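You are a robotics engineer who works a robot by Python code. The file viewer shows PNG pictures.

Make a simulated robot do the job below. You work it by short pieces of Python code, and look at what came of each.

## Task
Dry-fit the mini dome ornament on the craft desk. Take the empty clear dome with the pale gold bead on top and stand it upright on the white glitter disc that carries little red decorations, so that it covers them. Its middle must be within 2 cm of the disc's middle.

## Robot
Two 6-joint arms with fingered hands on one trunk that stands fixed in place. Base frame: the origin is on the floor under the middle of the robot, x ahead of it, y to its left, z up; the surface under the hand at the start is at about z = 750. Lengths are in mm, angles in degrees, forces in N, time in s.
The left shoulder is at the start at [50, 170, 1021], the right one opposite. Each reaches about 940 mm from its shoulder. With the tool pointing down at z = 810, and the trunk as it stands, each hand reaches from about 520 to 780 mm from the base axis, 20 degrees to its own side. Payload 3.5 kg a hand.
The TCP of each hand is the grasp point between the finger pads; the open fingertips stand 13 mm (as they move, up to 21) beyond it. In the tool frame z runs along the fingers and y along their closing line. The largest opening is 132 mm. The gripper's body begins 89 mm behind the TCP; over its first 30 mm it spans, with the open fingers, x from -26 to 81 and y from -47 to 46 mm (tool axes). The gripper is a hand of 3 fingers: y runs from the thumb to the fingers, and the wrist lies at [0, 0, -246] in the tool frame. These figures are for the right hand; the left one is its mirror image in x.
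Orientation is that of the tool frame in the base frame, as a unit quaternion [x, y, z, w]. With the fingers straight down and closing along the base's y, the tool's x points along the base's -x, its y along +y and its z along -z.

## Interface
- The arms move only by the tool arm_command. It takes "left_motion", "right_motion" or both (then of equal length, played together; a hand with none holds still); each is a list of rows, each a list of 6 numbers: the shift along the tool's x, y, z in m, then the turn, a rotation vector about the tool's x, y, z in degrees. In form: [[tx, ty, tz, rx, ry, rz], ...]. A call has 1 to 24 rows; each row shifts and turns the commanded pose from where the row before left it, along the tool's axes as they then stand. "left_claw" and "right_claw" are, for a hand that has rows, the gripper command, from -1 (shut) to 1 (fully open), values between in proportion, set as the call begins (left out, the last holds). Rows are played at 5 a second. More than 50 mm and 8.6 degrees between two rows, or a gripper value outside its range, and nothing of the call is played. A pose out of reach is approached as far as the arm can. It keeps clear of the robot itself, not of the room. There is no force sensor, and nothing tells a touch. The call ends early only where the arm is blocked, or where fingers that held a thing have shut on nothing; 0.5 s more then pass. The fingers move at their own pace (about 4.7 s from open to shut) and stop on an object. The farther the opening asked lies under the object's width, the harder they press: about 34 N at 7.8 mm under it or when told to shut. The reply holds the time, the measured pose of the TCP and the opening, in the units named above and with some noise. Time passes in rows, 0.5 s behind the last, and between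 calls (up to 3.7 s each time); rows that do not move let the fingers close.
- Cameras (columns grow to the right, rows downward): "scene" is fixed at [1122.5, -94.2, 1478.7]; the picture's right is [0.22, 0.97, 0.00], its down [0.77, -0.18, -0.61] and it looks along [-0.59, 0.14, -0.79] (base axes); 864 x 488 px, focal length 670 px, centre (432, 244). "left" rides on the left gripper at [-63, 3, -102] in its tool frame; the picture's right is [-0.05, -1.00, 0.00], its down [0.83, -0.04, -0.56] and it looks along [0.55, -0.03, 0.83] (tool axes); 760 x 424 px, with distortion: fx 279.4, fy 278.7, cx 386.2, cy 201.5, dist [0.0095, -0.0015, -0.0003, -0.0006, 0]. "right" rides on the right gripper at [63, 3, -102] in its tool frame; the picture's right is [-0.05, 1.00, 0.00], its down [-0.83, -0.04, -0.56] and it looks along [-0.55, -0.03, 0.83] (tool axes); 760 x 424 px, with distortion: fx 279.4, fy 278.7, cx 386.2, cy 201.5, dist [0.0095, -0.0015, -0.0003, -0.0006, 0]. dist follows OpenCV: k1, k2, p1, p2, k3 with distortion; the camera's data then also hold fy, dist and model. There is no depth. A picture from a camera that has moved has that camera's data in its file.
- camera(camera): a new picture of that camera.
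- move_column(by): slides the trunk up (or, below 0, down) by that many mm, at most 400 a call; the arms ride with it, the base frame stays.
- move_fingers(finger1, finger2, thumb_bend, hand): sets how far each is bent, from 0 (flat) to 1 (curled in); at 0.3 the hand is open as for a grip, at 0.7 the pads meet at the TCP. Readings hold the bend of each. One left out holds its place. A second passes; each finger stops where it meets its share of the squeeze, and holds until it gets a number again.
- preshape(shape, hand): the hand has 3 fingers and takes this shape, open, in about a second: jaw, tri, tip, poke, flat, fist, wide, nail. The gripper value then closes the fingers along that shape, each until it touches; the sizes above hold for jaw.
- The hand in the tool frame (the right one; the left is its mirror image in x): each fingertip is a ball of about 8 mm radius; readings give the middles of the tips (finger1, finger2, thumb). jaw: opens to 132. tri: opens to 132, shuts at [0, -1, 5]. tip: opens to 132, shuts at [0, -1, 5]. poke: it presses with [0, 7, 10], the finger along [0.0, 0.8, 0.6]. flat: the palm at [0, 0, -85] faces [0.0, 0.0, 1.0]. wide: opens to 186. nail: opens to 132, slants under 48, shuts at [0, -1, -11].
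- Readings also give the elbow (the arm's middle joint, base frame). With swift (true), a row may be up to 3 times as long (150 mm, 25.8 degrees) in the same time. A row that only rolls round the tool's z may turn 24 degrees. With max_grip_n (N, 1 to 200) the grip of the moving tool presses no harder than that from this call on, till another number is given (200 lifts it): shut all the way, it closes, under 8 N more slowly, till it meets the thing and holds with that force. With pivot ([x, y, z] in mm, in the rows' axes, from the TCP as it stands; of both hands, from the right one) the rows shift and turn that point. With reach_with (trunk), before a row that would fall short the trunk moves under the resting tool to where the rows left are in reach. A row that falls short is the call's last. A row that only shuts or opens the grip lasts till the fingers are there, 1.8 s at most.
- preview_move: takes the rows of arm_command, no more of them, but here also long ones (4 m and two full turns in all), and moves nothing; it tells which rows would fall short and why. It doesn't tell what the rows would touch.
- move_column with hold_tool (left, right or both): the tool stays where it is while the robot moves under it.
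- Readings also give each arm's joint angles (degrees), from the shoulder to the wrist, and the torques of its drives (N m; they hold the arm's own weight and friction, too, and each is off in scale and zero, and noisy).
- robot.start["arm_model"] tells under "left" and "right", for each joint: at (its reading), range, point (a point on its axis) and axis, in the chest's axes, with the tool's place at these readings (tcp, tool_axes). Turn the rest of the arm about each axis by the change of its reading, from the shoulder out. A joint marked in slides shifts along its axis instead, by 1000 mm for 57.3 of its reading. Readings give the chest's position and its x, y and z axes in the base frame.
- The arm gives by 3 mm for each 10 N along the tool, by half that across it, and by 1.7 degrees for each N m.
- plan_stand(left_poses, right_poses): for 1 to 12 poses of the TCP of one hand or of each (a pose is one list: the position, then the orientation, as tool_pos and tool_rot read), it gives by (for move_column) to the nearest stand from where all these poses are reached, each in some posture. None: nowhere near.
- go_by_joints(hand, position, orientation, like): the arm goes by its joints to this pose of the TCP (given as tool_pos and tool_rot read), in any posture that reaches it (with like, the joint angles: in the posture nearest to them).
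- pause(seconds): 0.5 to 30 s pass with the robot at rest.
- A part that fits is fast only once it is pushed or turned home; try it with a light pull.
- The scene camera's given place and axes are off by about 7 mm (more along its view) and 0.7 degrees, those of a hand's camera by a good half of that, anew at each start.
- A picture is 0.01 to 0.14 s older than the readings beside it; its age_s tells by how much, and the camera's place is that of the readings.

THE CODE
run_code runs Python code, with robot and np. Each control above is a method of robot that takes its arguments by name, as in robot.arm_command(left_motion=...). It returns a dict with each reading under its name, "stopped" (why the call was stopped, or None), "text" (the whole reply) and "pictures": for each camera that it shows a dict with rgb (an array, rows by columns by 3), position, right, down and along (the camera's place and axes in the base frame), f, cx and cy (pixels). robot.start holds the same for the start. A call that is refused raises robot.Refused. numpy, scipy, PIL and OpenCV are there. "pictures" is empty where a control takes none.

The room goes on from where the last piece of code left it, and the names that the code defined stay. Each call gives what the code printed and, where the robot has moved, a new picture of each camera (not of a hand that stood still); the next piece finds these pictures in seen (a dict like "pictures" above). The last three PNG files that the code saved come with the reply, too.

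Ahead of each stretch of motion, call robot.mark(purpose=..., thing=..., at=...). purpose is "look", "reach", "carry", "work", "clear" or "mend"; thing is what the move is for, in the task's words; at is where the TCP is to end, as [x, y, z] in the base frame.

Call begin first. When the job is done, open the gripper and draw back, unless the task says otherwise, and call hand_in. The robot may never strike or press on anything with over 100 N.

Request:
begin()

```text
The code runs in /workdir/runs/start0.
clock: 0.0
left_tool_pos: [630.1, 250.8, 1013.7]
left_tool_rot: [0.0, 1.0, 0.001, 0.0]
left_width: 132.1
left_shape: jaw
left_bend: [0.3, 0.3, 0.3]
left_fingertips: [[-11.6, 74.7, 4.8], [12.5, 74.4, 5.1], [0.6, -75.1, 4.2]]
left_joint angles: [8.0, 112.4, 0.0, 12.3, 0.0, -112.4, 82.0]
left_joint torques: [-0.71, 13.48, -0.74, 8.38, -0.01, -0.06, 0.13]
left_elbow: [538.5, 239.6, 1223.4]
right_tool_pos: [649.5, -182.9, 1052.0]
right_tool_rot: [0.0, 1.0, 0.0, 0.0]
right_width: 132.1
right_shape: jaw
right_bend: [0.3, 0.3, 0.3]
right_fingertips: [[12.8, 73.4, 5.0], [-12.0, 73.9, 5.8], [0.4, -75.6, 3.7]]
right_joint angles: [1.2, 114.9, 0.0, 13.8, 0.0, -114.9, -91.2]
right_joint torques: [-1.49, 15.41, 2.06, 7.75, 0.25, 0.0, 0.09]
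right_elbow: [559.3, -179.6, 1255.2]
trunk travel left (down, up): [-506.0, 204.0]
chest position: [0.1, 0.0, 1019.9]
chest axes: [[1.0, -0.0002, -0.0003], [0.0002, 1.0, -0.0001], [0.0003, 0.0001, 1.0]]
at 0 s; pictures: scene, right, left
```

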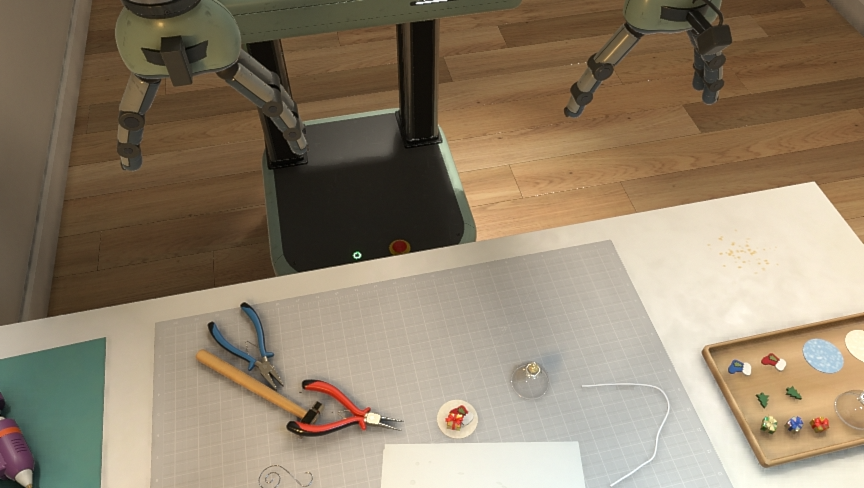

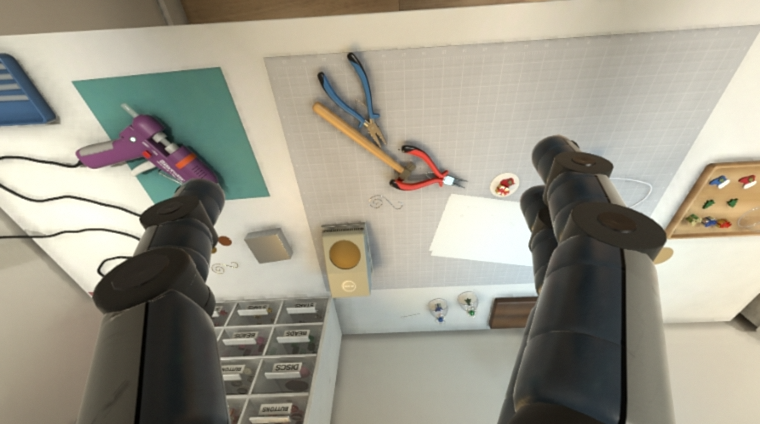

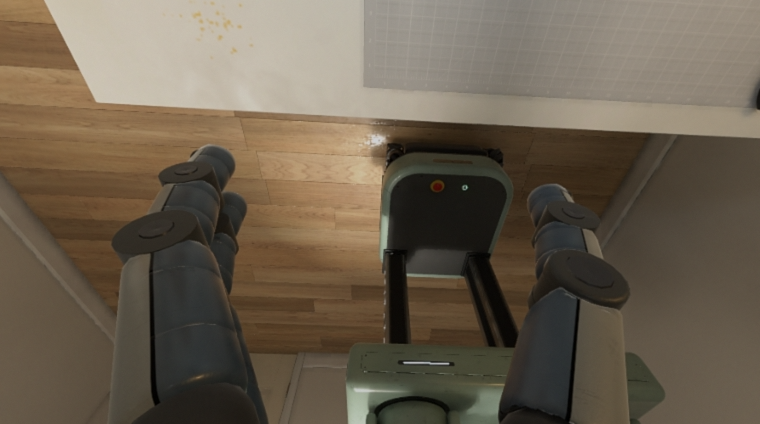

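```python
from PIL import Image
import cv2
print(robot.start.keys())
P=robot.start['pictures']
for k,v in P.items():
    print(k,{a:(b if a!='rgb' else b.shape) for a,b in v.items()})
print(robot.start['arm_model'])
def crop(p,box,s,name):
    im=Image.fromarray(p['rgb']).crop(box)
    im.resize((im.width*s,im.height*s),Image.BICUBIC).save(name)
crop(P['scene'],(420,340,580,450),7,'a.png')
crop(P['scene'],(690,300,864,488),5,'b.png')
crop(P['right'],(400,140,760,340),3,'c.png')
```

```text
dict_keys(['stopped', 'text', 'clock', 'left_tool_pos', 'left_tool_rot', 'left_width', 'left_shape', 'left_bend', 'left_fingertips', 'left_joint angles', 'left_joint torques', 'left_elbow', 'right_tool_pos', 'right_tool_rot', 'right_width', 'right_shape', 'right_bend', 'right_fingertips', 'right_joint angles', 'right_joint torques', 'right_elbow', 'trunk travel left (down, up)', 'chest position', 'chest axes', 'pictures', 'arm_model'])
scene {'position': array([1122.5,  -94.2, 1478.7]), 'right': array([0.2231, 0.9748, 0.    ]), 'down': array([ 0.7735, -0.177 , -0.6086]), 'along': array([-0.5933,  0.1358, -0.7935]), 'f': 670.2, 'cx': 432.0, 'cy': 244.0, 'age_s': 0.031, 'rgb': (488, 864, 3)}
right {'position': array([ 586.5, -181.3, 1154.1]), 'right': array([5.330e-02, 9.986e-01, 2.000e-04]), 'down': array([ 0.8308, -0.0445,  0.5547]), 'along': array([ 0.5539, -0.0294, -0.8321]), 'f': 279.4, 'cx': 386.2, 'cy': 201.5, 'fy': 278.7, 'dist': array([ 0.0095, -0.0015, -0.0003, -0.0006,  0.    ]), 'model': 'radial', 'age_s': 0.05, 'rgb': (424, 760, 3)}
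left {'position': array([ 695. ,  254.6, 1117.4]), 'right': array([ 5.100e-02, -9.987e-01, -5.000e-04]), 'down': array([-0.8304, -0.0427,  0.5555]), 'along': array([-0.5549, -0.0279, -0.8315]), 'f': 279.4, 'cx': 386.2, 'cy': 201.5, 'fy': 278.7, 'dist': array([ 0.0095, -0.0015, -0.0003, -0.0006,  0.    ]), 'model': 'radial', 'age_s': 0.05, 'rgb': (424, 760, 3)}
{'left': {'at': [7.99, 112.37, 0.01, 12.26, 0.0, -112.37, 82.0], 'range': [[-107.0, 107.0], [38.0, 138.0], [0.0, 0.0], [0.0, 16.0], [-164.0, 164.0], [-115.0, 115.0], [-172.0, 172.0]], 'point': [[49.7, 169.9, -129.3], [49.7, 169.9, 0.7], [324.4, 208.4, 115.0], [538.6, 238.5, 204.1], [538.6, 238.5, 204.1], [630.1, 251.3, 242.2], [630.2, 251.3, 177.2]], 'axis': [[-0.0003, -0.0001, 1.0], [0.1389, -0.9903, 0.0], [0.0, 0.0, 0.0], [0.9157, 0.1284, 0.3809], [-0.9157, -0.1284, -0.3809], [0.1389, -0.9903, -0.0001], [-0.0004, -0.0001, 1.0]], 'slides': [False, False, False, True, False, False, False], 'tcp': [630.2, 251.4, -4.2], 'tool_axes': [[-1.0, 0.0002, -0.0004], [0.0002, 1.0, 0.0001], [0.0004, 0.0001, -1.0]]}, 'right': {'at': [1.22, 114.88, 0.0, 13.79, 0.0, -114.88, -91.21], 'range': [[-107.0, 107.0], [38.0, 138.0], [0.0, 0.0], [0.0, 16.0], [-164.0, 164.0], [-115.0, 115.0], [-172.0, 172.0]], 'point': [[49.7, -170.1, -129.3], [49.7, -170.1, 0.7], [321.7, -175.9, 127.0], [558.2, -180.9, 236.8], [558.2, -180.9, 236.8], [648.9, -182.9, 278.9], [648.9, -182.9, 213.9]], 'axis': [[0.0003, 0.0001, -1.0], [-0.0213, -0.9998, -0.0001], [0.0, 0.0, 0.0], [0.9068, -0.0194, 0.4211], [0.9068, -0.0194, 0.4211], [-0.0213, -0.9998, 0.0], [0.0004, 0.0, -1.0]], 'slides': [False, False, False, True, False, False, False], 'tcp': [649.0, -182.9, 32.6], 'tool_axes': [[-1.0, 0.0002, -0.0004], [0.0002, 1.0, 0.0], [0.0004, 0.0, -1.0]]}}
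at 0 s; pictures: a.png, b.png, c.png
```

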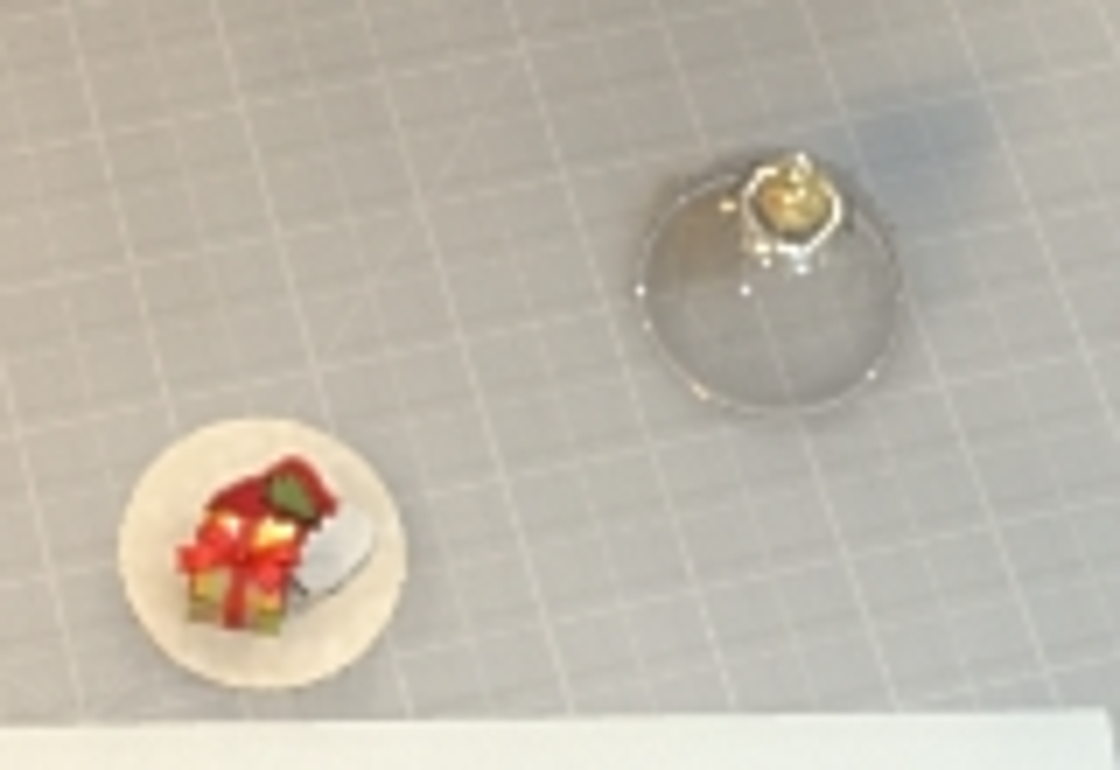

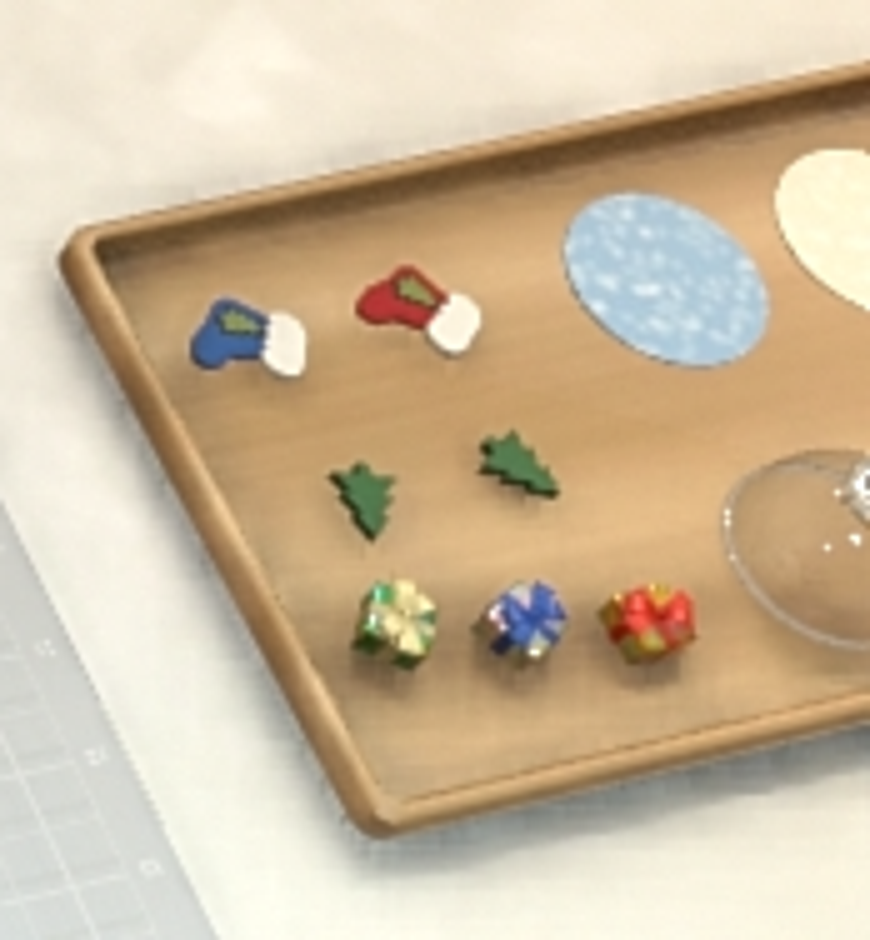

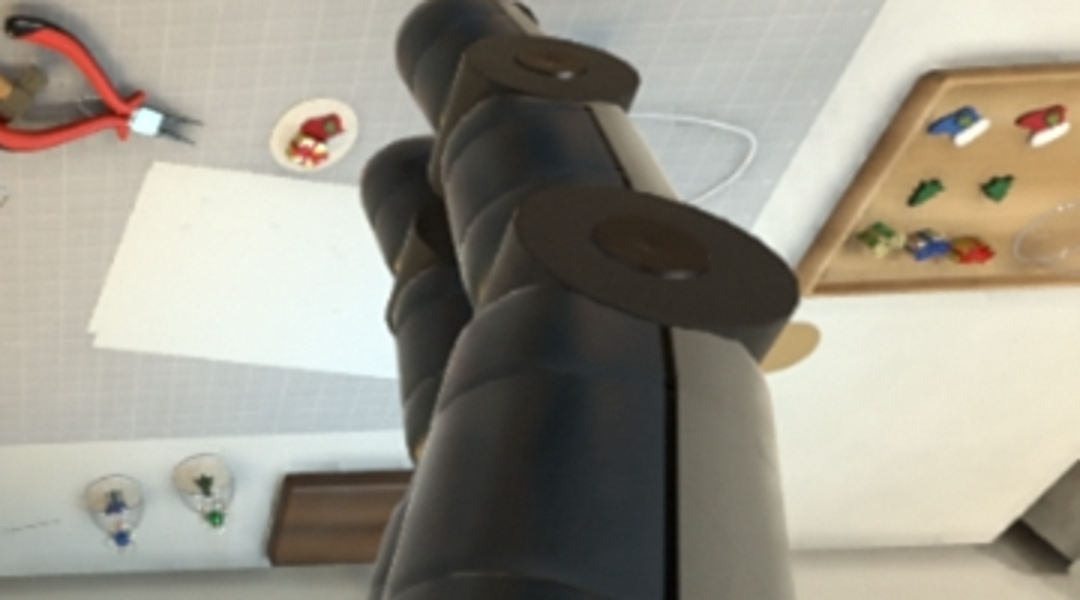

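```python
def ray(p,u,v):
    fy=p.get('fy',p['f'])
    if 'dist' in p:
        K=np.array([[p['f'],0,p['cx']],[0,fy,p['cy']],[0,0,1]])
        x,y=cv2.undistortPoints(np.array([[[u,v]]],float),K,np.array(p['dist']))[0,0]
    else:
        x,y=(u-p['cx'])/p['f'],(v-p['cy'])/fy
    d=x*p['right']+y*p['down']+p['along']
    return np.array(p['position'],float),d/np.linalg.norm(d)
def onz(p,u,v,z):
    o,d=ray(p,u,v); return o+d*(z-o[2])/d[2]
def tri(*rs):
    A=np.zeros((3,3));b=np.zeros(3)
    for o,d in rs:
        M=np.eye(3)-np.outer(d,d);A+=M;b+=M@o
    x=np.linalg.solve(A,b)
    return x,[round(float(np.linalg.norm(np.cross(x-o,d))),1) for o,d in rs]
def proj(p,X):
    X=np.atleast_2d(np.array(X,float))-p['position']
    c=np.stack([X@p['right'],X@p['down'],X@p['along']],1)
    K=np.array([[p['f'],0,p['cx']],[0,p.get('fy',p['f']),p['cy']],[0,0,1]])
    return cv2.projectPoints(c,np.zeros(3),np.zeros(3),K,np.array(p.get('dist',np.zeros(5)),float))[0][:,0]
np.set_printoptions(precision=1,suppress=True)
S,Rr,L=P['scene'],P['right'],P['left']
print('disc',tri(ray(S,420+263/7,340+553/7),ray(Rr,400+314/3,140+135/3)))
print('paper corner',tri(ray(S,384,445),ray(Rr,400+155/3,140+162/3)))
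print('mat corner R',tri(ray(S,155,322),ray(Rr,264,58)))
print('mat corner L',tri(ray(S,612,240),ray(L,363,87)), tri(ray(S,612,240),ray(Rr,759,26)))
print('green corner',tri(ray(S,106,337),ray(Rr,221,67)))
print('desk corner',tri(ray(S,815,182),ray(L,96,101)))
for n,(u,v) in dict(discL=(119,553),discR=(407,553),discT=(262,417),discB=(263,690),domeL=(640,290),domeR=(903,290),domeB=(775,413),domeT=(770,165)).items():
    print(n,onz(S,420+u/7,340+v/7,752))
for z in (770,780,790,800): print(z,onz(S,420+795/7,340+200/7,z))
```

```text
disc (array([830.9,   2.4, 753.3]), [0.0, 0.0])
paper corner (array([842.8, -84.5, 755.2]), [0.1, 0.1])
mat corner R (array([ 624. , -336.6,  756.1]), [1.8, 1.8])
mat corner L (array([616.3, 280.7, 735.6]), [0.1, 0.1]) (array([623.8, 275.3, 746.2]), [0.3, 0.3])
green corner (array([ 631.8, -395.2,  755.2]), [1.8, 1.8])
desk corner (array([581.4, 622.2, 739. ]), [3.5, 3.5])
discL [825.2 -20.3 752. ]
discR [835.6  25.4 752. ]
discT [807.4   8.2 752. ]
discB [852.7  -3.1 752. ]
domeL [799.4  76.  752. ]
domeR [809.3 119.2 752. ]
domeB [825.7  91.3 752. ]
domeT [782.  104.6 752. ]
770 [797.5 101.7 770. ]
780 [802.1  99.  780. ]
790 [806.7  96.2 790. ]
800 [811.3  93.4 800. ]
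at 0 s; pictures: none, as the robot has not moved
```

```python
from scipy.spatial.transform import Rotation as Ro, Slerp
def avg(cam,n=8):
    ps=[robot.camera(camera=cam)['pictures'][cam] for i in range(n)]
    p=dict(ps[-1]); p['rgb']=np.mean([q['rgb'].astype(float) for q in ps],0).round().astype(np.uint8)
    for k in ('position','right','down','along'): p[k]=np.mean([q[k] for q in ps],0)
    return p
S0=avg('scene');R0=avg('right')
def crop2(p,box,s,name,st=True):
    a=p['rgb'][box[1]:box[3],box[0]:box[2]].astype(np.float32)
    a=cv2.resize(a,None,fx=s,fy=s,interpolation=cv2.INTER_LANCZOS4)
    if st:
        lo,hi=np.percentile(a,0.5),np.percentile(a,99); a=(a-lo)/(hi-lo)*255
    a=np.clip(a,0,255).astype(np.uint8)
    if name: Image.fromarray(a).save(name)
    return a
crop2(S0,(500,350,560,410),16,'a.png');crop2(R0,(415,280,495,330),12,'b.png')
def ori(tilt,az,roll=0):
    return Ro.from_euler('z',az,degrees=True)*Ro.from_euler('y',-tilt,degrees=True)*Ro.from_quat([0,1,0,0])*Ro.from_euler('z',roll,degrees=True)
for t in (15,20,23,25,27,30):
    q=list(ori(t,-12).as_quat())
    print(t,[robot.plan_stand(left_poses=[p+q])['text'] for p in ([804,98,766],[830,2,768],[830,2,810])])
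```

```text
15 ['by: None', 'by: None', 'by: None']
20 ['by: None', 'by: None', 'by: None']
23 ['by: None', 'by: None', 'by: None']
25 ['by: 0.0', 'by: None', 'by: None']
27 ['by: 0.0', 'by: None', 'by: None']
30 ['by: 0.0', 'by: None', 'by: None']
at 0 s; pictures: scene, a.png, b.png
```

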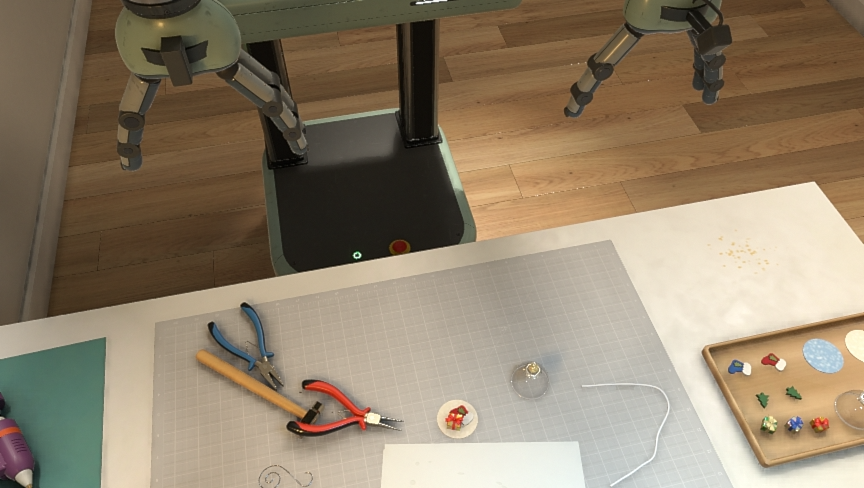

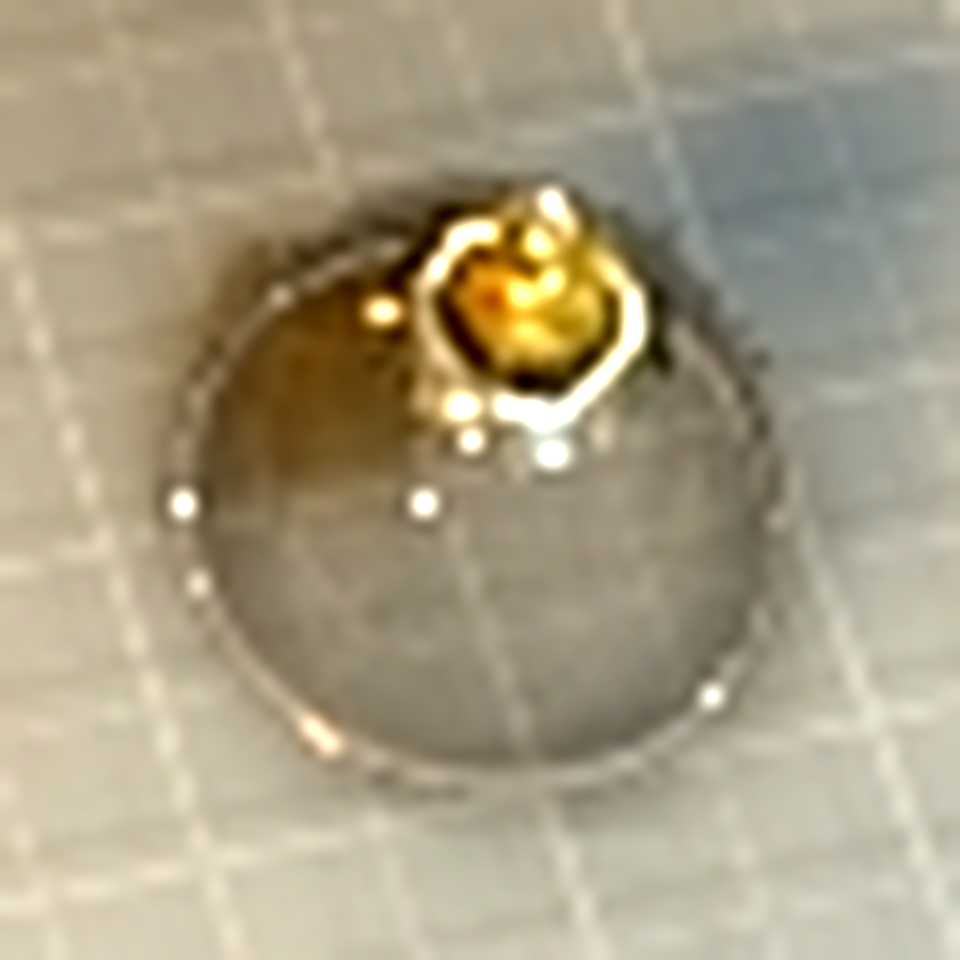

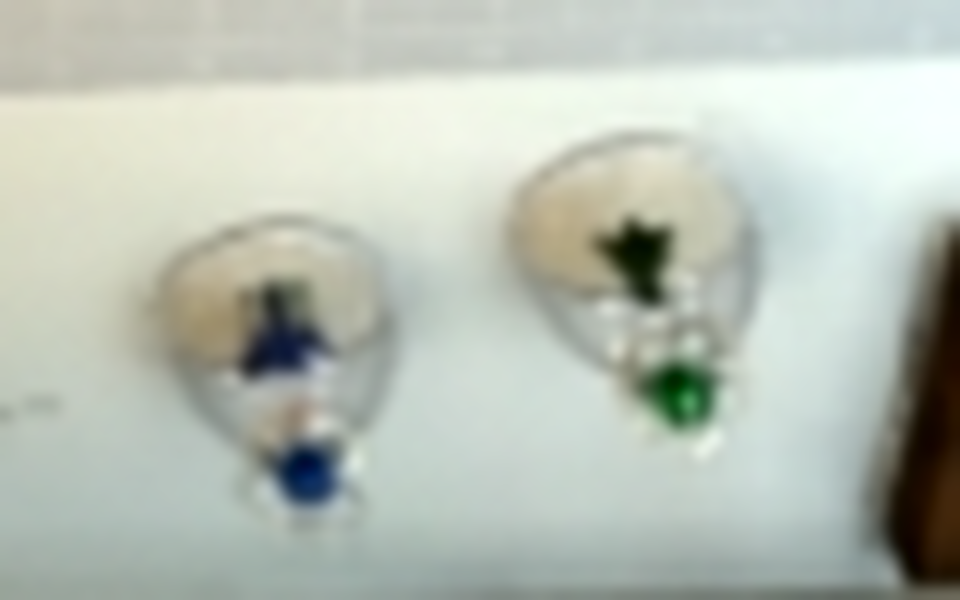

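```python
for t in (31,32,33,35,37,40,45,60,75):
    q=list(ori(t,-12).as_quat()); qr=list(ori(t,15).as_quat())
    print(t,[robot.plan_stand(left_poses=[p+q])['text'] for p in ([804,98,766],[830,2,768],[830,2,810])],
      [robot.plan_stand(right_poses=[p+qr])['text'] for p in ([804,98,766],[830,2,768],[830,2,810])])
# finished samples' heights
for b,bead in (((272,298),(307,472)),((632,220),(682,393))):
    c=onz(R0,415+b[0]/12,280+b[1]/12,751); print(c, tri((c,np.array([0,0,1.])),ray(R0,415+bead[0]/12,280+bead[1]/12)))
print(onz(R0,415+155/12,280+298/12,751),onz(R0,415+395/12,280+298/12,751))
c=onz(S0,500+482/16-.5,350+515/16-.5,752);print(c,tri((c,np.array([0,0,1.])),ray(S0,500+533/16-.5,350+312/16-.5)))
```

```text
31 ['by: 0.0', 'by: None', 'by: None'] ['by: None', 'by: None', 'by: None']
32 ['by: 0.0', 'by: None', 'by: None'] ['by: None', 'by: None', 'by: None']
33 ['by: 0.0', 'by: None', 'by: None'] ['by: None', 'by: None', 'by: None']
35 ['by: 0.0', 'by: 0.0', 'by: 0.0'] ['by: None', 'by: 0.0', 'by: 0.0']
37 ['by: 0.0', 'by: 0.0', 'by: 0.0'] ['by: 0.0', 'by: 0.0', 'by: 0.0']
40 ['by: 0.0', 'by: 0.0', 'by: 0.0'] ['by: 0.0', 'by: 0.0', 'by: 0.0']
45 ['by: 0.0', 'by: 0.0', 'by: 0.0'] ['by: 0.0', 'by: 0.0', 'by: 0.0']
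60 ['by: 0.0', 'by: -100.0', 'by: -100.0'] ['by: -100.0', 'by: -100.0', 'by: -100.0']
75 ['by: 0.0', 'by: -200.0', 'by: -100.0'] ['by: -200.0', 'by: -200.0', 'by: -100.0']
[1147.1  -92.6  751. ] (array([1147.1,  -92.2,  787.9]), [0.4, 0.4])
[1127.1  -26.2  751. ] (array([1127.1,  -26.2,  787.6]), [0.0, 0.0])
[1145.9 -114.9  751. ] [1148.3  -69.   751. ]
[804.5  96.8 752. ] (array([804.5,  96.8, 784.4]), [0.1, 0.1])
at 0 s; pictures: scene
```

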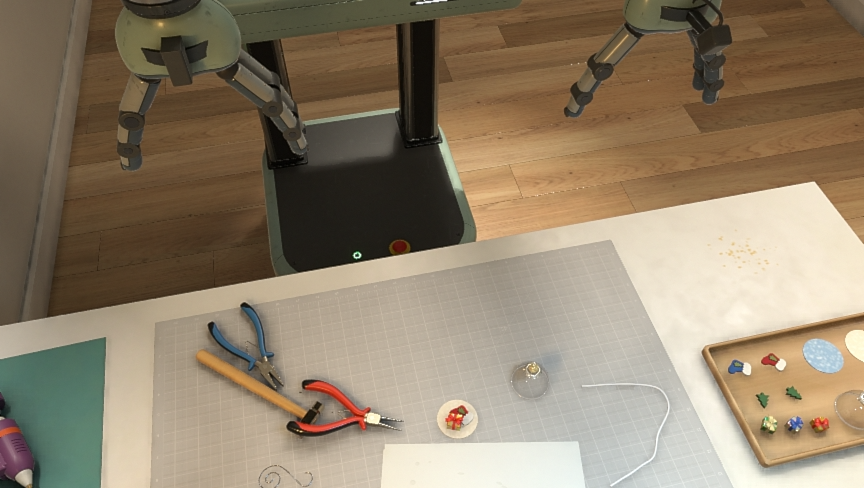

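```python
def rows_from(poses,p0,R0_):
    rows=[];p,R=np.array(p0,float),R0_
    for q,Q in poses:
        q=np.array(q,float)
        rows.append([float(x) for x in list(R.inv().apply(q-p)/1000)+list((R.inv()*Q).as_rotvec(degrees=True))])
        p,R=q,Q
    return rows
p0=np.array(robot.start['left_tool_pos']);Rs=Ro.from_quat(robot.start['left_tool_rot'])
for t in (22,24,26,28,30,32,35):
    R=ori(t,-12)
    r=robot.preview_move(left_motion=rows_from([([770,105,850],R),([804,98,766],R),([804,98,800],R),([830,2,800],R),([830,2,768],R)],p0,Rs))
    print(t,r['text'])
```

```text
22 left hand would fall short: row 4, 5 (row 4: joint 3 at its end (1 is at the shoulder); short by 13.0 mm and 0.0 degrees; no clear posture reaches the last pose from here; it does with the tool turned by [-6.0, -29.0, 0.0] degrees about the base axes; with reach_with the robot looks for a place from which the rows are in reach)
left fingertips at the last pose, as now bent (base frame): [[858.0, 72.0, 770.0], [837.0, 76.0, 761.0], [816.0, -72.0, 767.0]]
24 every row is in reach
left fingertips at the last pose, as now bent (base frame): [[858.0, 72.0, 770.0], [837.0, 76.0, 761.0], [816.0, -72.0, 767.0]]
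26 every row is in reach
left fingertips at the last pose, as now bent (base frame): [[859.0, 72.0, 771.0], [837.0, 76.0, 760.0], [817.0, -72.0, 767.0]]
28 every row is in reach
left fingertips at the last pose, as now bent (base frame): [[859.0, 72.0, 771.0], [838.0, 76.0, 760.0], [817.0, -72.0, 767.0]]
30 every row is in reach
left fingertips at the last pose, as now bent (base frame): [[858.0, 72.0, 772.0], [838.0, 76.0, 760.0], [817.0, -72.0, 767.0]]
32 every row is in reach
left fingertips at the last pose, as now bent (base frame): [[858.0, 72.0, 772.0], [838.0, 76.0, 759.0], [817.0, -72.0, 767.0]]
35 every row is in reach
left fingertips at the last pose, as now bent (base frame): [[858.0, 72.0, 773.0], [839.0, 76.0, 759.0], [817.0, -72.0, 767.0]]
at 0 s; pictures: scene
```

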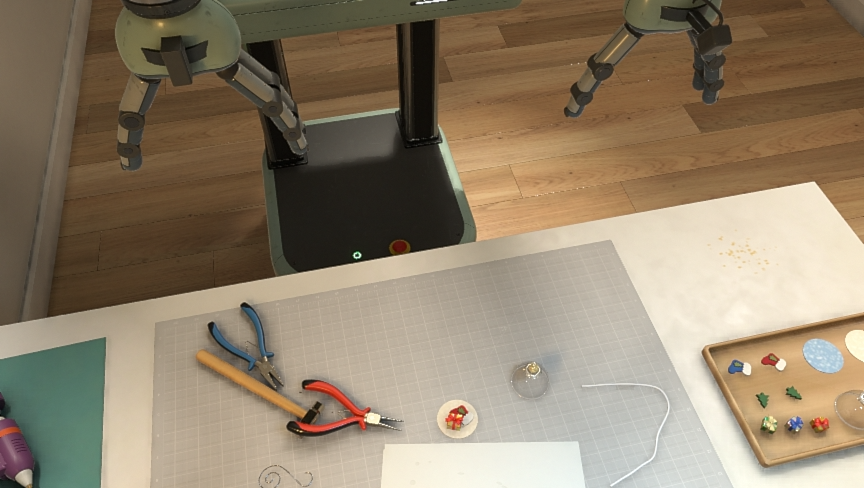

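```python
RG=ori(24,-12,11.5)
tipc=np.array([801,97.5,764.])
G=tipc-RG.apply([0,0,12])
pre=G+np.array([-12,4,62.])
def bez(pts,t):
    pts=[np.array(p,float) for p in pts]
    while len(pts)>1: pts=[a*(1-t)+b*t for a,b in zip(pts,pts[1:])]
    return pts[0]
def ease(t): return t*t*(3-2*t)
n=13
sl=Slerp([0,1],Ro.concatenate([Rs,RG]))
poses=[(bez([p0,pre+np.array([-30,15,90]),pre],ease(i/n)),sl(ease(i/n))) for i in range(1,n+1)]
rows=rows_from(poses,p0,Rs)
print(G,pre,max(np.linalg.norm(r[:3]) for r in rows))
pv=robot.preview_move(left_motion=rows);print(pv['text'])
if 'every row' in pv['text']:
    robot.mark(purpose='reach',thing='clear dome with the pale gold bead',at=[float(x) for x in pre])
    r1=robot.arm_command(left_motion=rows,left_claw=0.09);print(r1['text'])
```

```text
[796.2  98.5 775. ] [784.2 102.5 837. ] 0.03448401495341884
every row is in reach
left fingertips at the last pose, as now bent (base frame): [[825.0, 166.0, 845.0], [805.0, 175.0, 835.0], [758.0, 33.0, 829.0]]
clock: 3.9
left_tool_pos: [783.2, 104.8, 838.2]
left_tool_rot: [0.199, 0.958, -0.001, 0.208]
left_width: 71.6
left_shape: jaw
left_bend: [0.48, 0.48, 0.48]
left_fingertips: [[-11.9, 43.8, 5.3], [11.7, 44.4, 6.0], [0.1, -45.1, 4.2]]
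left_joint angles: [-4.0, 93.9, 0.0, 12.5, 3.6, -70.1, 70.0]
left_joint torques: [-0.94, 15.21, -0.72, 0.78, 0.0, 0.32, 0.11]
left_elbow: [584.9, 132.5, 1056.4]
right_tool_pos: [649.9, -183.0, 1052.0]
right_tool_rot: [0.0, 1.0, 0.0, 0.0]
right_width: 132.1
right_shape: jaw
right_bend: [0.3, 0.3, 0.3]
right_fingertips: [[12.8, 73.4, 5.0], [-12.0, 73.9, 5.8], [0.4, -75.6, 3.7]]
right_joint angles: [1.2, 114.9, 0.0, 13.8, 0.0, -114.9, -91.2]
right_joint torques: [-1.88, 15.83, 1.76, 7.51, 0.27, 0.03, 0.07]
right_elbow: [559.3, -179.6, 1255.2]
left joints allow a turn about the tool's z of: [240.0, -100.0]
trunk travel left (down, up): [-506.0, 204.0]
chest position: [0.2, -0.2, 1019.9]
chest axes: [[1.0, 0.0, -0.0004], [0.0, 1.0, 0.0001], [0.0004, -0.0001, 1.0]]
at 4 s; pictures: scene, left
```

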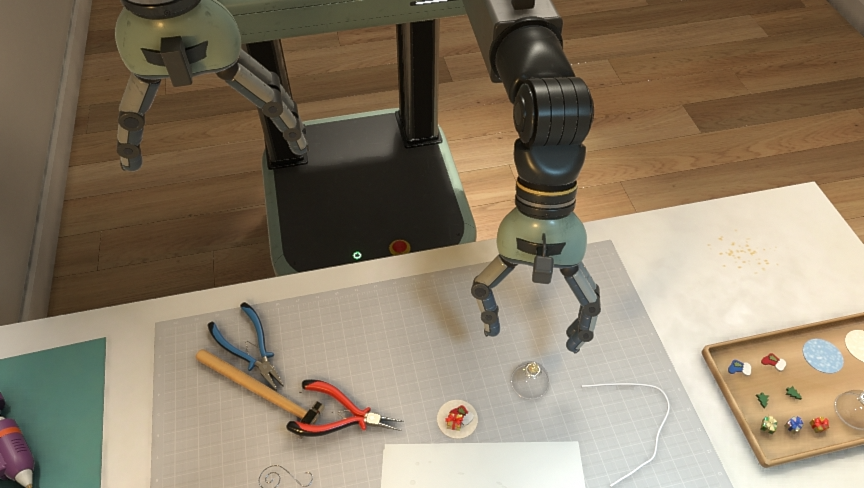

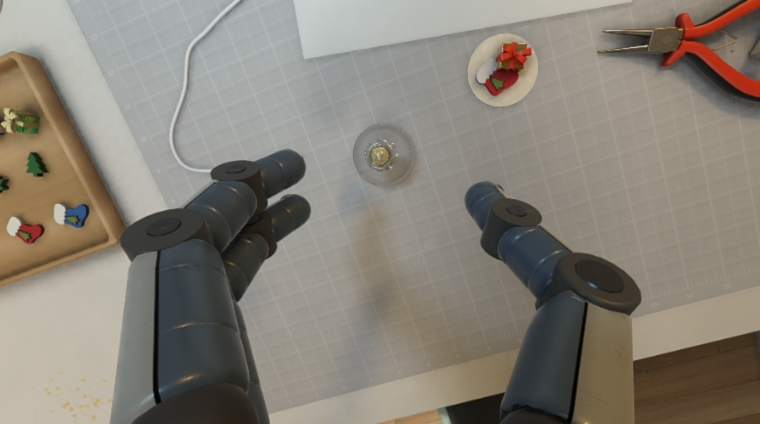

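```python
rr=robot.camera(camera='left');print(rr['text'],rr.keys())
S1=avg('scene');L1=avg('left')
np.set_printoptions(precision=2,suppress=True)
print({a:b for a,b in L1.items() if a!='rgb'})
print({a:b for a,b in r1['pictures']['left'].items() if a!='rgb'})
T1=(np.array(r1['left_tool_pos']),Ro.from_quat(r1['left_tool_rot']))
tips=T1[0]+T1[1].apply(r1['left_fingertips'])
print(tips,proj(S1,tips),proj(r1['pictures']['left'],tips))
crop2(L1,(250,10,560,250),4,'a.png',False);crop2(S1,(460,290,610,410),8,'b.png',False);crop2(L1,(340,110,430,200),11,'c.png');
```

```text
taken dict_keys(['stopped', 'text', 'taken', 'pictures'])
{'position': array([797.7,  91.9, 956.8]), 'right': array([-0.34, -0.94, -0.06]), 'down': array([-0.93,  0.32,  0.17]), 'along': array([-0.14,  0.11, -0.98]), 'f': 279.4, 'cx': 386.2, 'cy': 201.5, 'fy': 278.7, 'dist': array([ 0.01, -0.  , -0.  , -0.  ,  0.  ]), 'model': 'radial', 'age_s': 0.044}
Traceback (most recent call last):
  File "code7", line 6, in <module>
    print({a:b for a,b in r1['pictures']['left'].items() if a!='rgb'})
                          ~~~~~~~~~~~~~~^^^^^^^^
KeyError: 'left'
at 4 s; pictures: none, as the robot has not moved
```

```python
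np.set_printoptions(precision=3,suppress=True)
print({a:b for a,b in seen['left'].items() if a!='rgb'})
# camera mount from start
def camR(p):
    M=np.stack([p['right'],p['down'],p['along']],1); return Ro.from_matrix(M)
mR=Rs.inv()*camR(L); mp=Rs.inv().apply(L['position']-p0); print(mp,mR.as_matrix())
def toolpose(p):
    R=camR(p)*mR.inv(); return p['position']-R.apply(mp),R
T1=toolpose(L1);print(T1[0],T1[1].as_quat(),RG.as_quat(),pre)
ft1=np.array([[-12,44.1,5.5],[12,44.1,5.5],[0,-45.1,4.3]])
tips=T1[0]+T1[1].apply(ft1)
print(tips,proj(S1,tips),proj(L1,tips))
def over(p,box,s,name,balls=(),curves=(),st=False,rad=8):
    a=crop2(p,box,s,None,st).copy()
    f=lambda uv:(((uv+0.5-np.array(box[:2]))*s-0.5)*16).round().astype(np.int32)
    for b in balls:
        d=b-p['position'];D=np.linalg.norm(d);d/=D;e1=np.cross(d,[1,0,0]);e1/=np.linalg.norm(e1);e2=np.cross(d,e1)
        t=np.linspace(0,2*np.pi,60)[:,None]
        cv2.polylines(a,[f(proj(p,b+rad*(np.cos(t)*e1+np.sin(t)*e2)))],True,(0,255,0),1,cv2.LINE_AA,4)
    for c in curves: cv2.polylines(a,[f(proj(p,c))],False,(255,0,255),1,cv2.LINE_AA,4)
    if name: Image.fromarray(a).save(name)
    return a
over(L1,(250,10,560,250),4,'a.png',tips);over(S1,(460,290,610,410),8,'b.png',tips);crop2(L1,(340,110,430,200),11,'c.png');
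```

```text
{'position': array([797.7,  91.9, 956.8]), 'right': array([-0.339, -0.939, -0.06 ]), 'down': array([-0.93 ,  0.325,  0.171]), 'along': array([-0.141,  0.114, -0.983]), 'f': 279.4, 'cx': 386.2, 'cy': 201.5, 'fy': 278.7, 'dist': array([ 0.009, -0.002, -0.   , -0.001,  0.   ]), 'model': 'radial', 'age_s': 0.044}
[ -64.9      4.007 -103.692] [[-0.051  0.83   0.555]
 [-0.999 -0.042 -0.03 ]
 [-0.001 -0.556  0.831]]
[783.588 104.194 835.846] [-0.199 -0.957  0.001 -0.209] [ 0.199  0.958 -0.001  0.208] [784.226 102.515 836.963]
[[812.605 139.766 839.261]
 [792.605 148.907 829.646]
 [768.112  62.304 828.213]] [[579.32  344.152]
 [579.222 331.236]
 [497.881 328.319]] [[285.197 158.279]
 [292.827 204.707]
 [486.317 192.578]]
at 4 s; pictures: a.png, b.png, c.png
```

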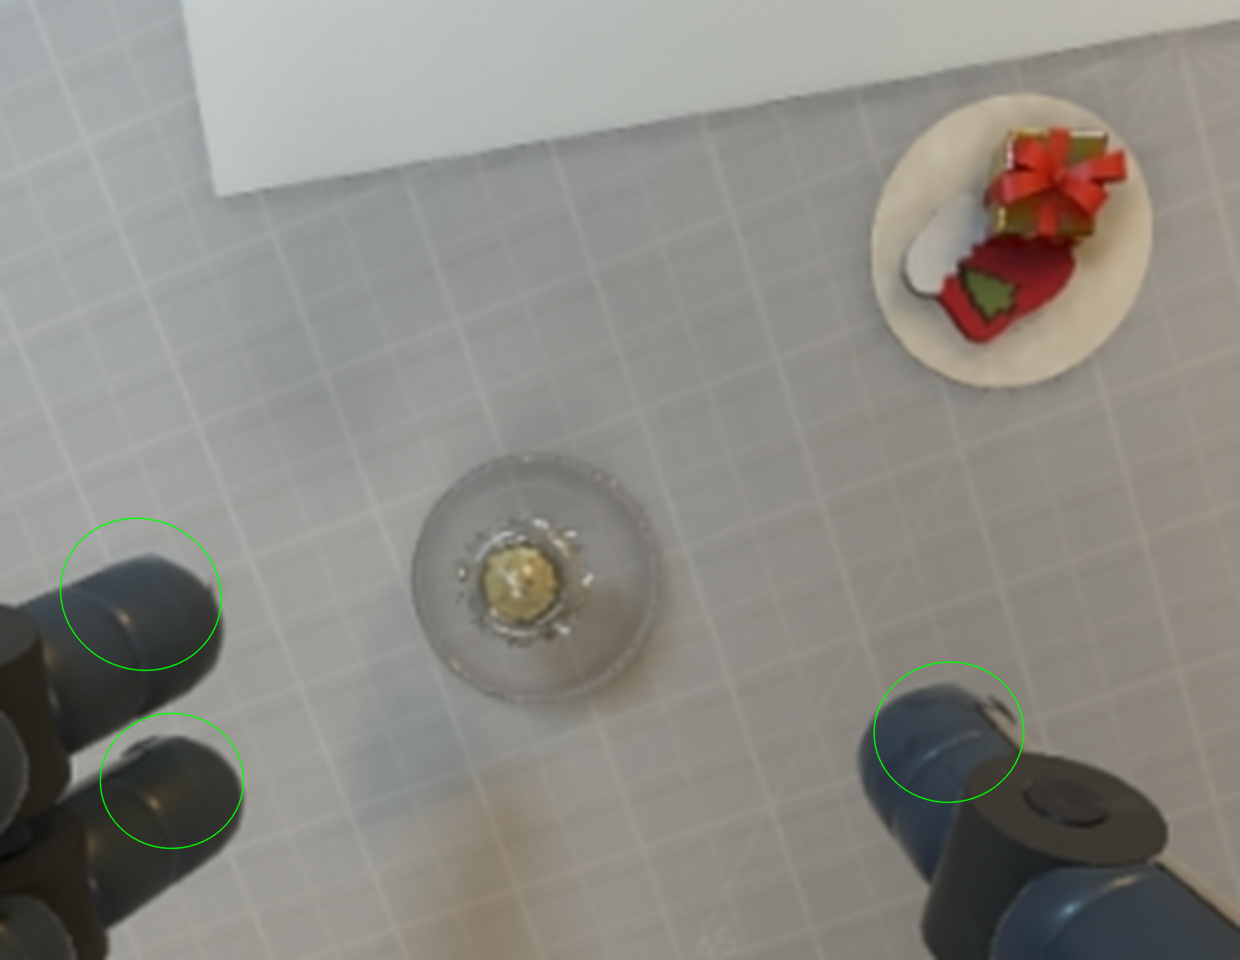

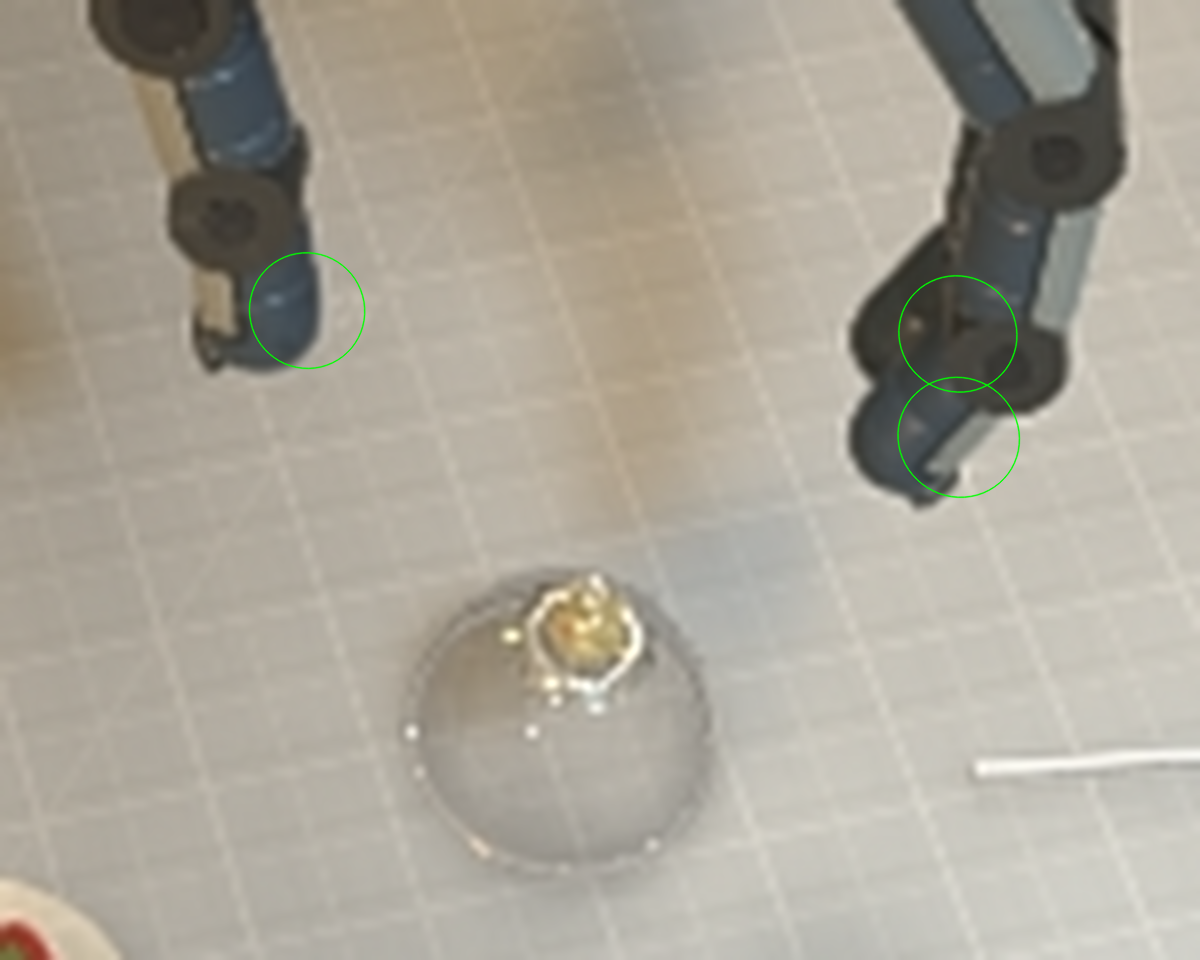

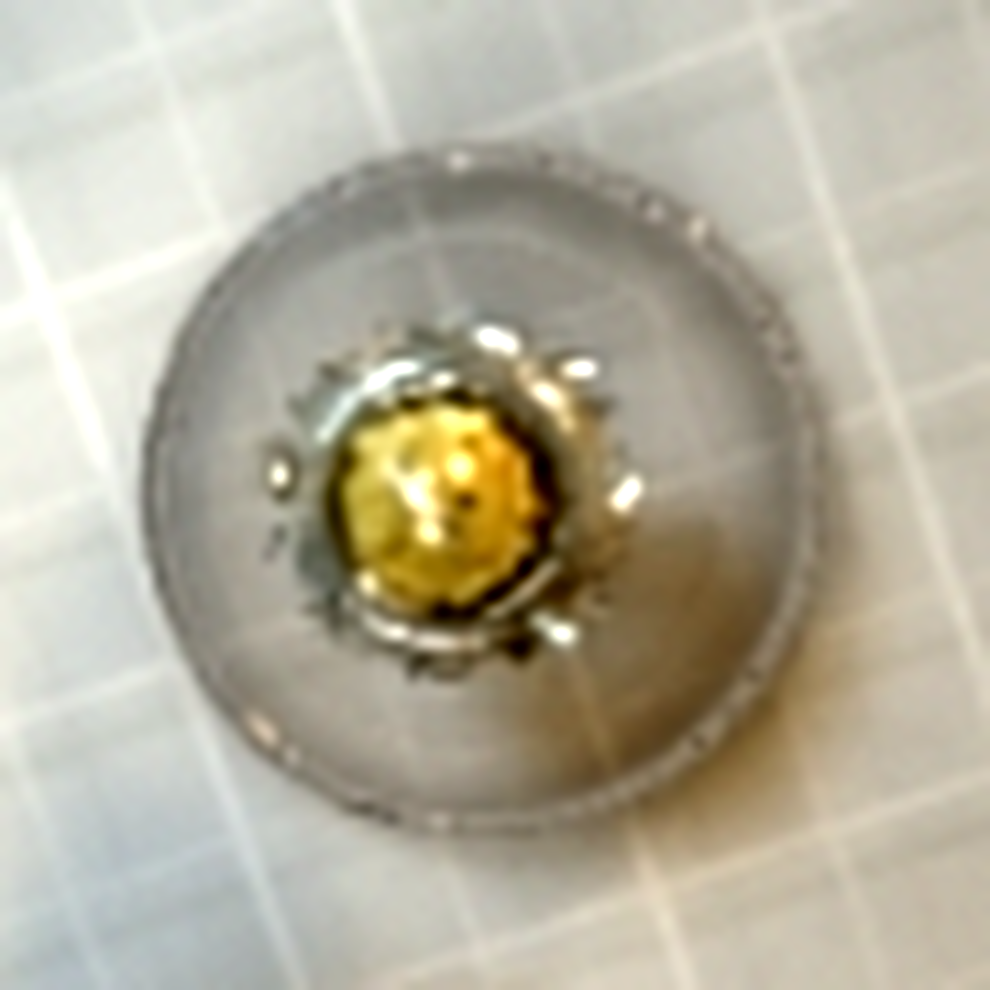

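```python
ft0L=np.array([[-12,74.3,5.],[12,74.3,5.],[0,-75.2,4.]]);ft0R=ft0L*[-1,1,1]
T0L=(p0,Rs);T0R=(np.array([649.7,-183,1052.]),Ro.from_quat([0,1,0,0]))
tL=T0L[0]+T0L[1].apply(ft0L);tR=T0R[0]+T0R[1].apply(ft0R)
a=np.hstack([over(S0,(105,125,165,185),6,None,tR),over(S0,(270,110,330,170),6,None,tR),over(S0,(545,75,605,135),6,None,tL),over(S0,(680,60,740,120),6,None,tL)]);Image.fromarray(a).save('a.png')
a=np.hstack([over(L,(160,120,280,240),6,None,tL),over(L,(490,140,610,260),6,None,tL)]);Image.fromarray(a).save('b.png')
a=np.hstack([over(R0,(140,140,260,260),6,None,tR),over(R0,(490,120,610,240),6,None,tR)]);Image.fromarray(a).save('c.png')
```

```text
at 4 s; pictures: a.png, b.png, c.png
```

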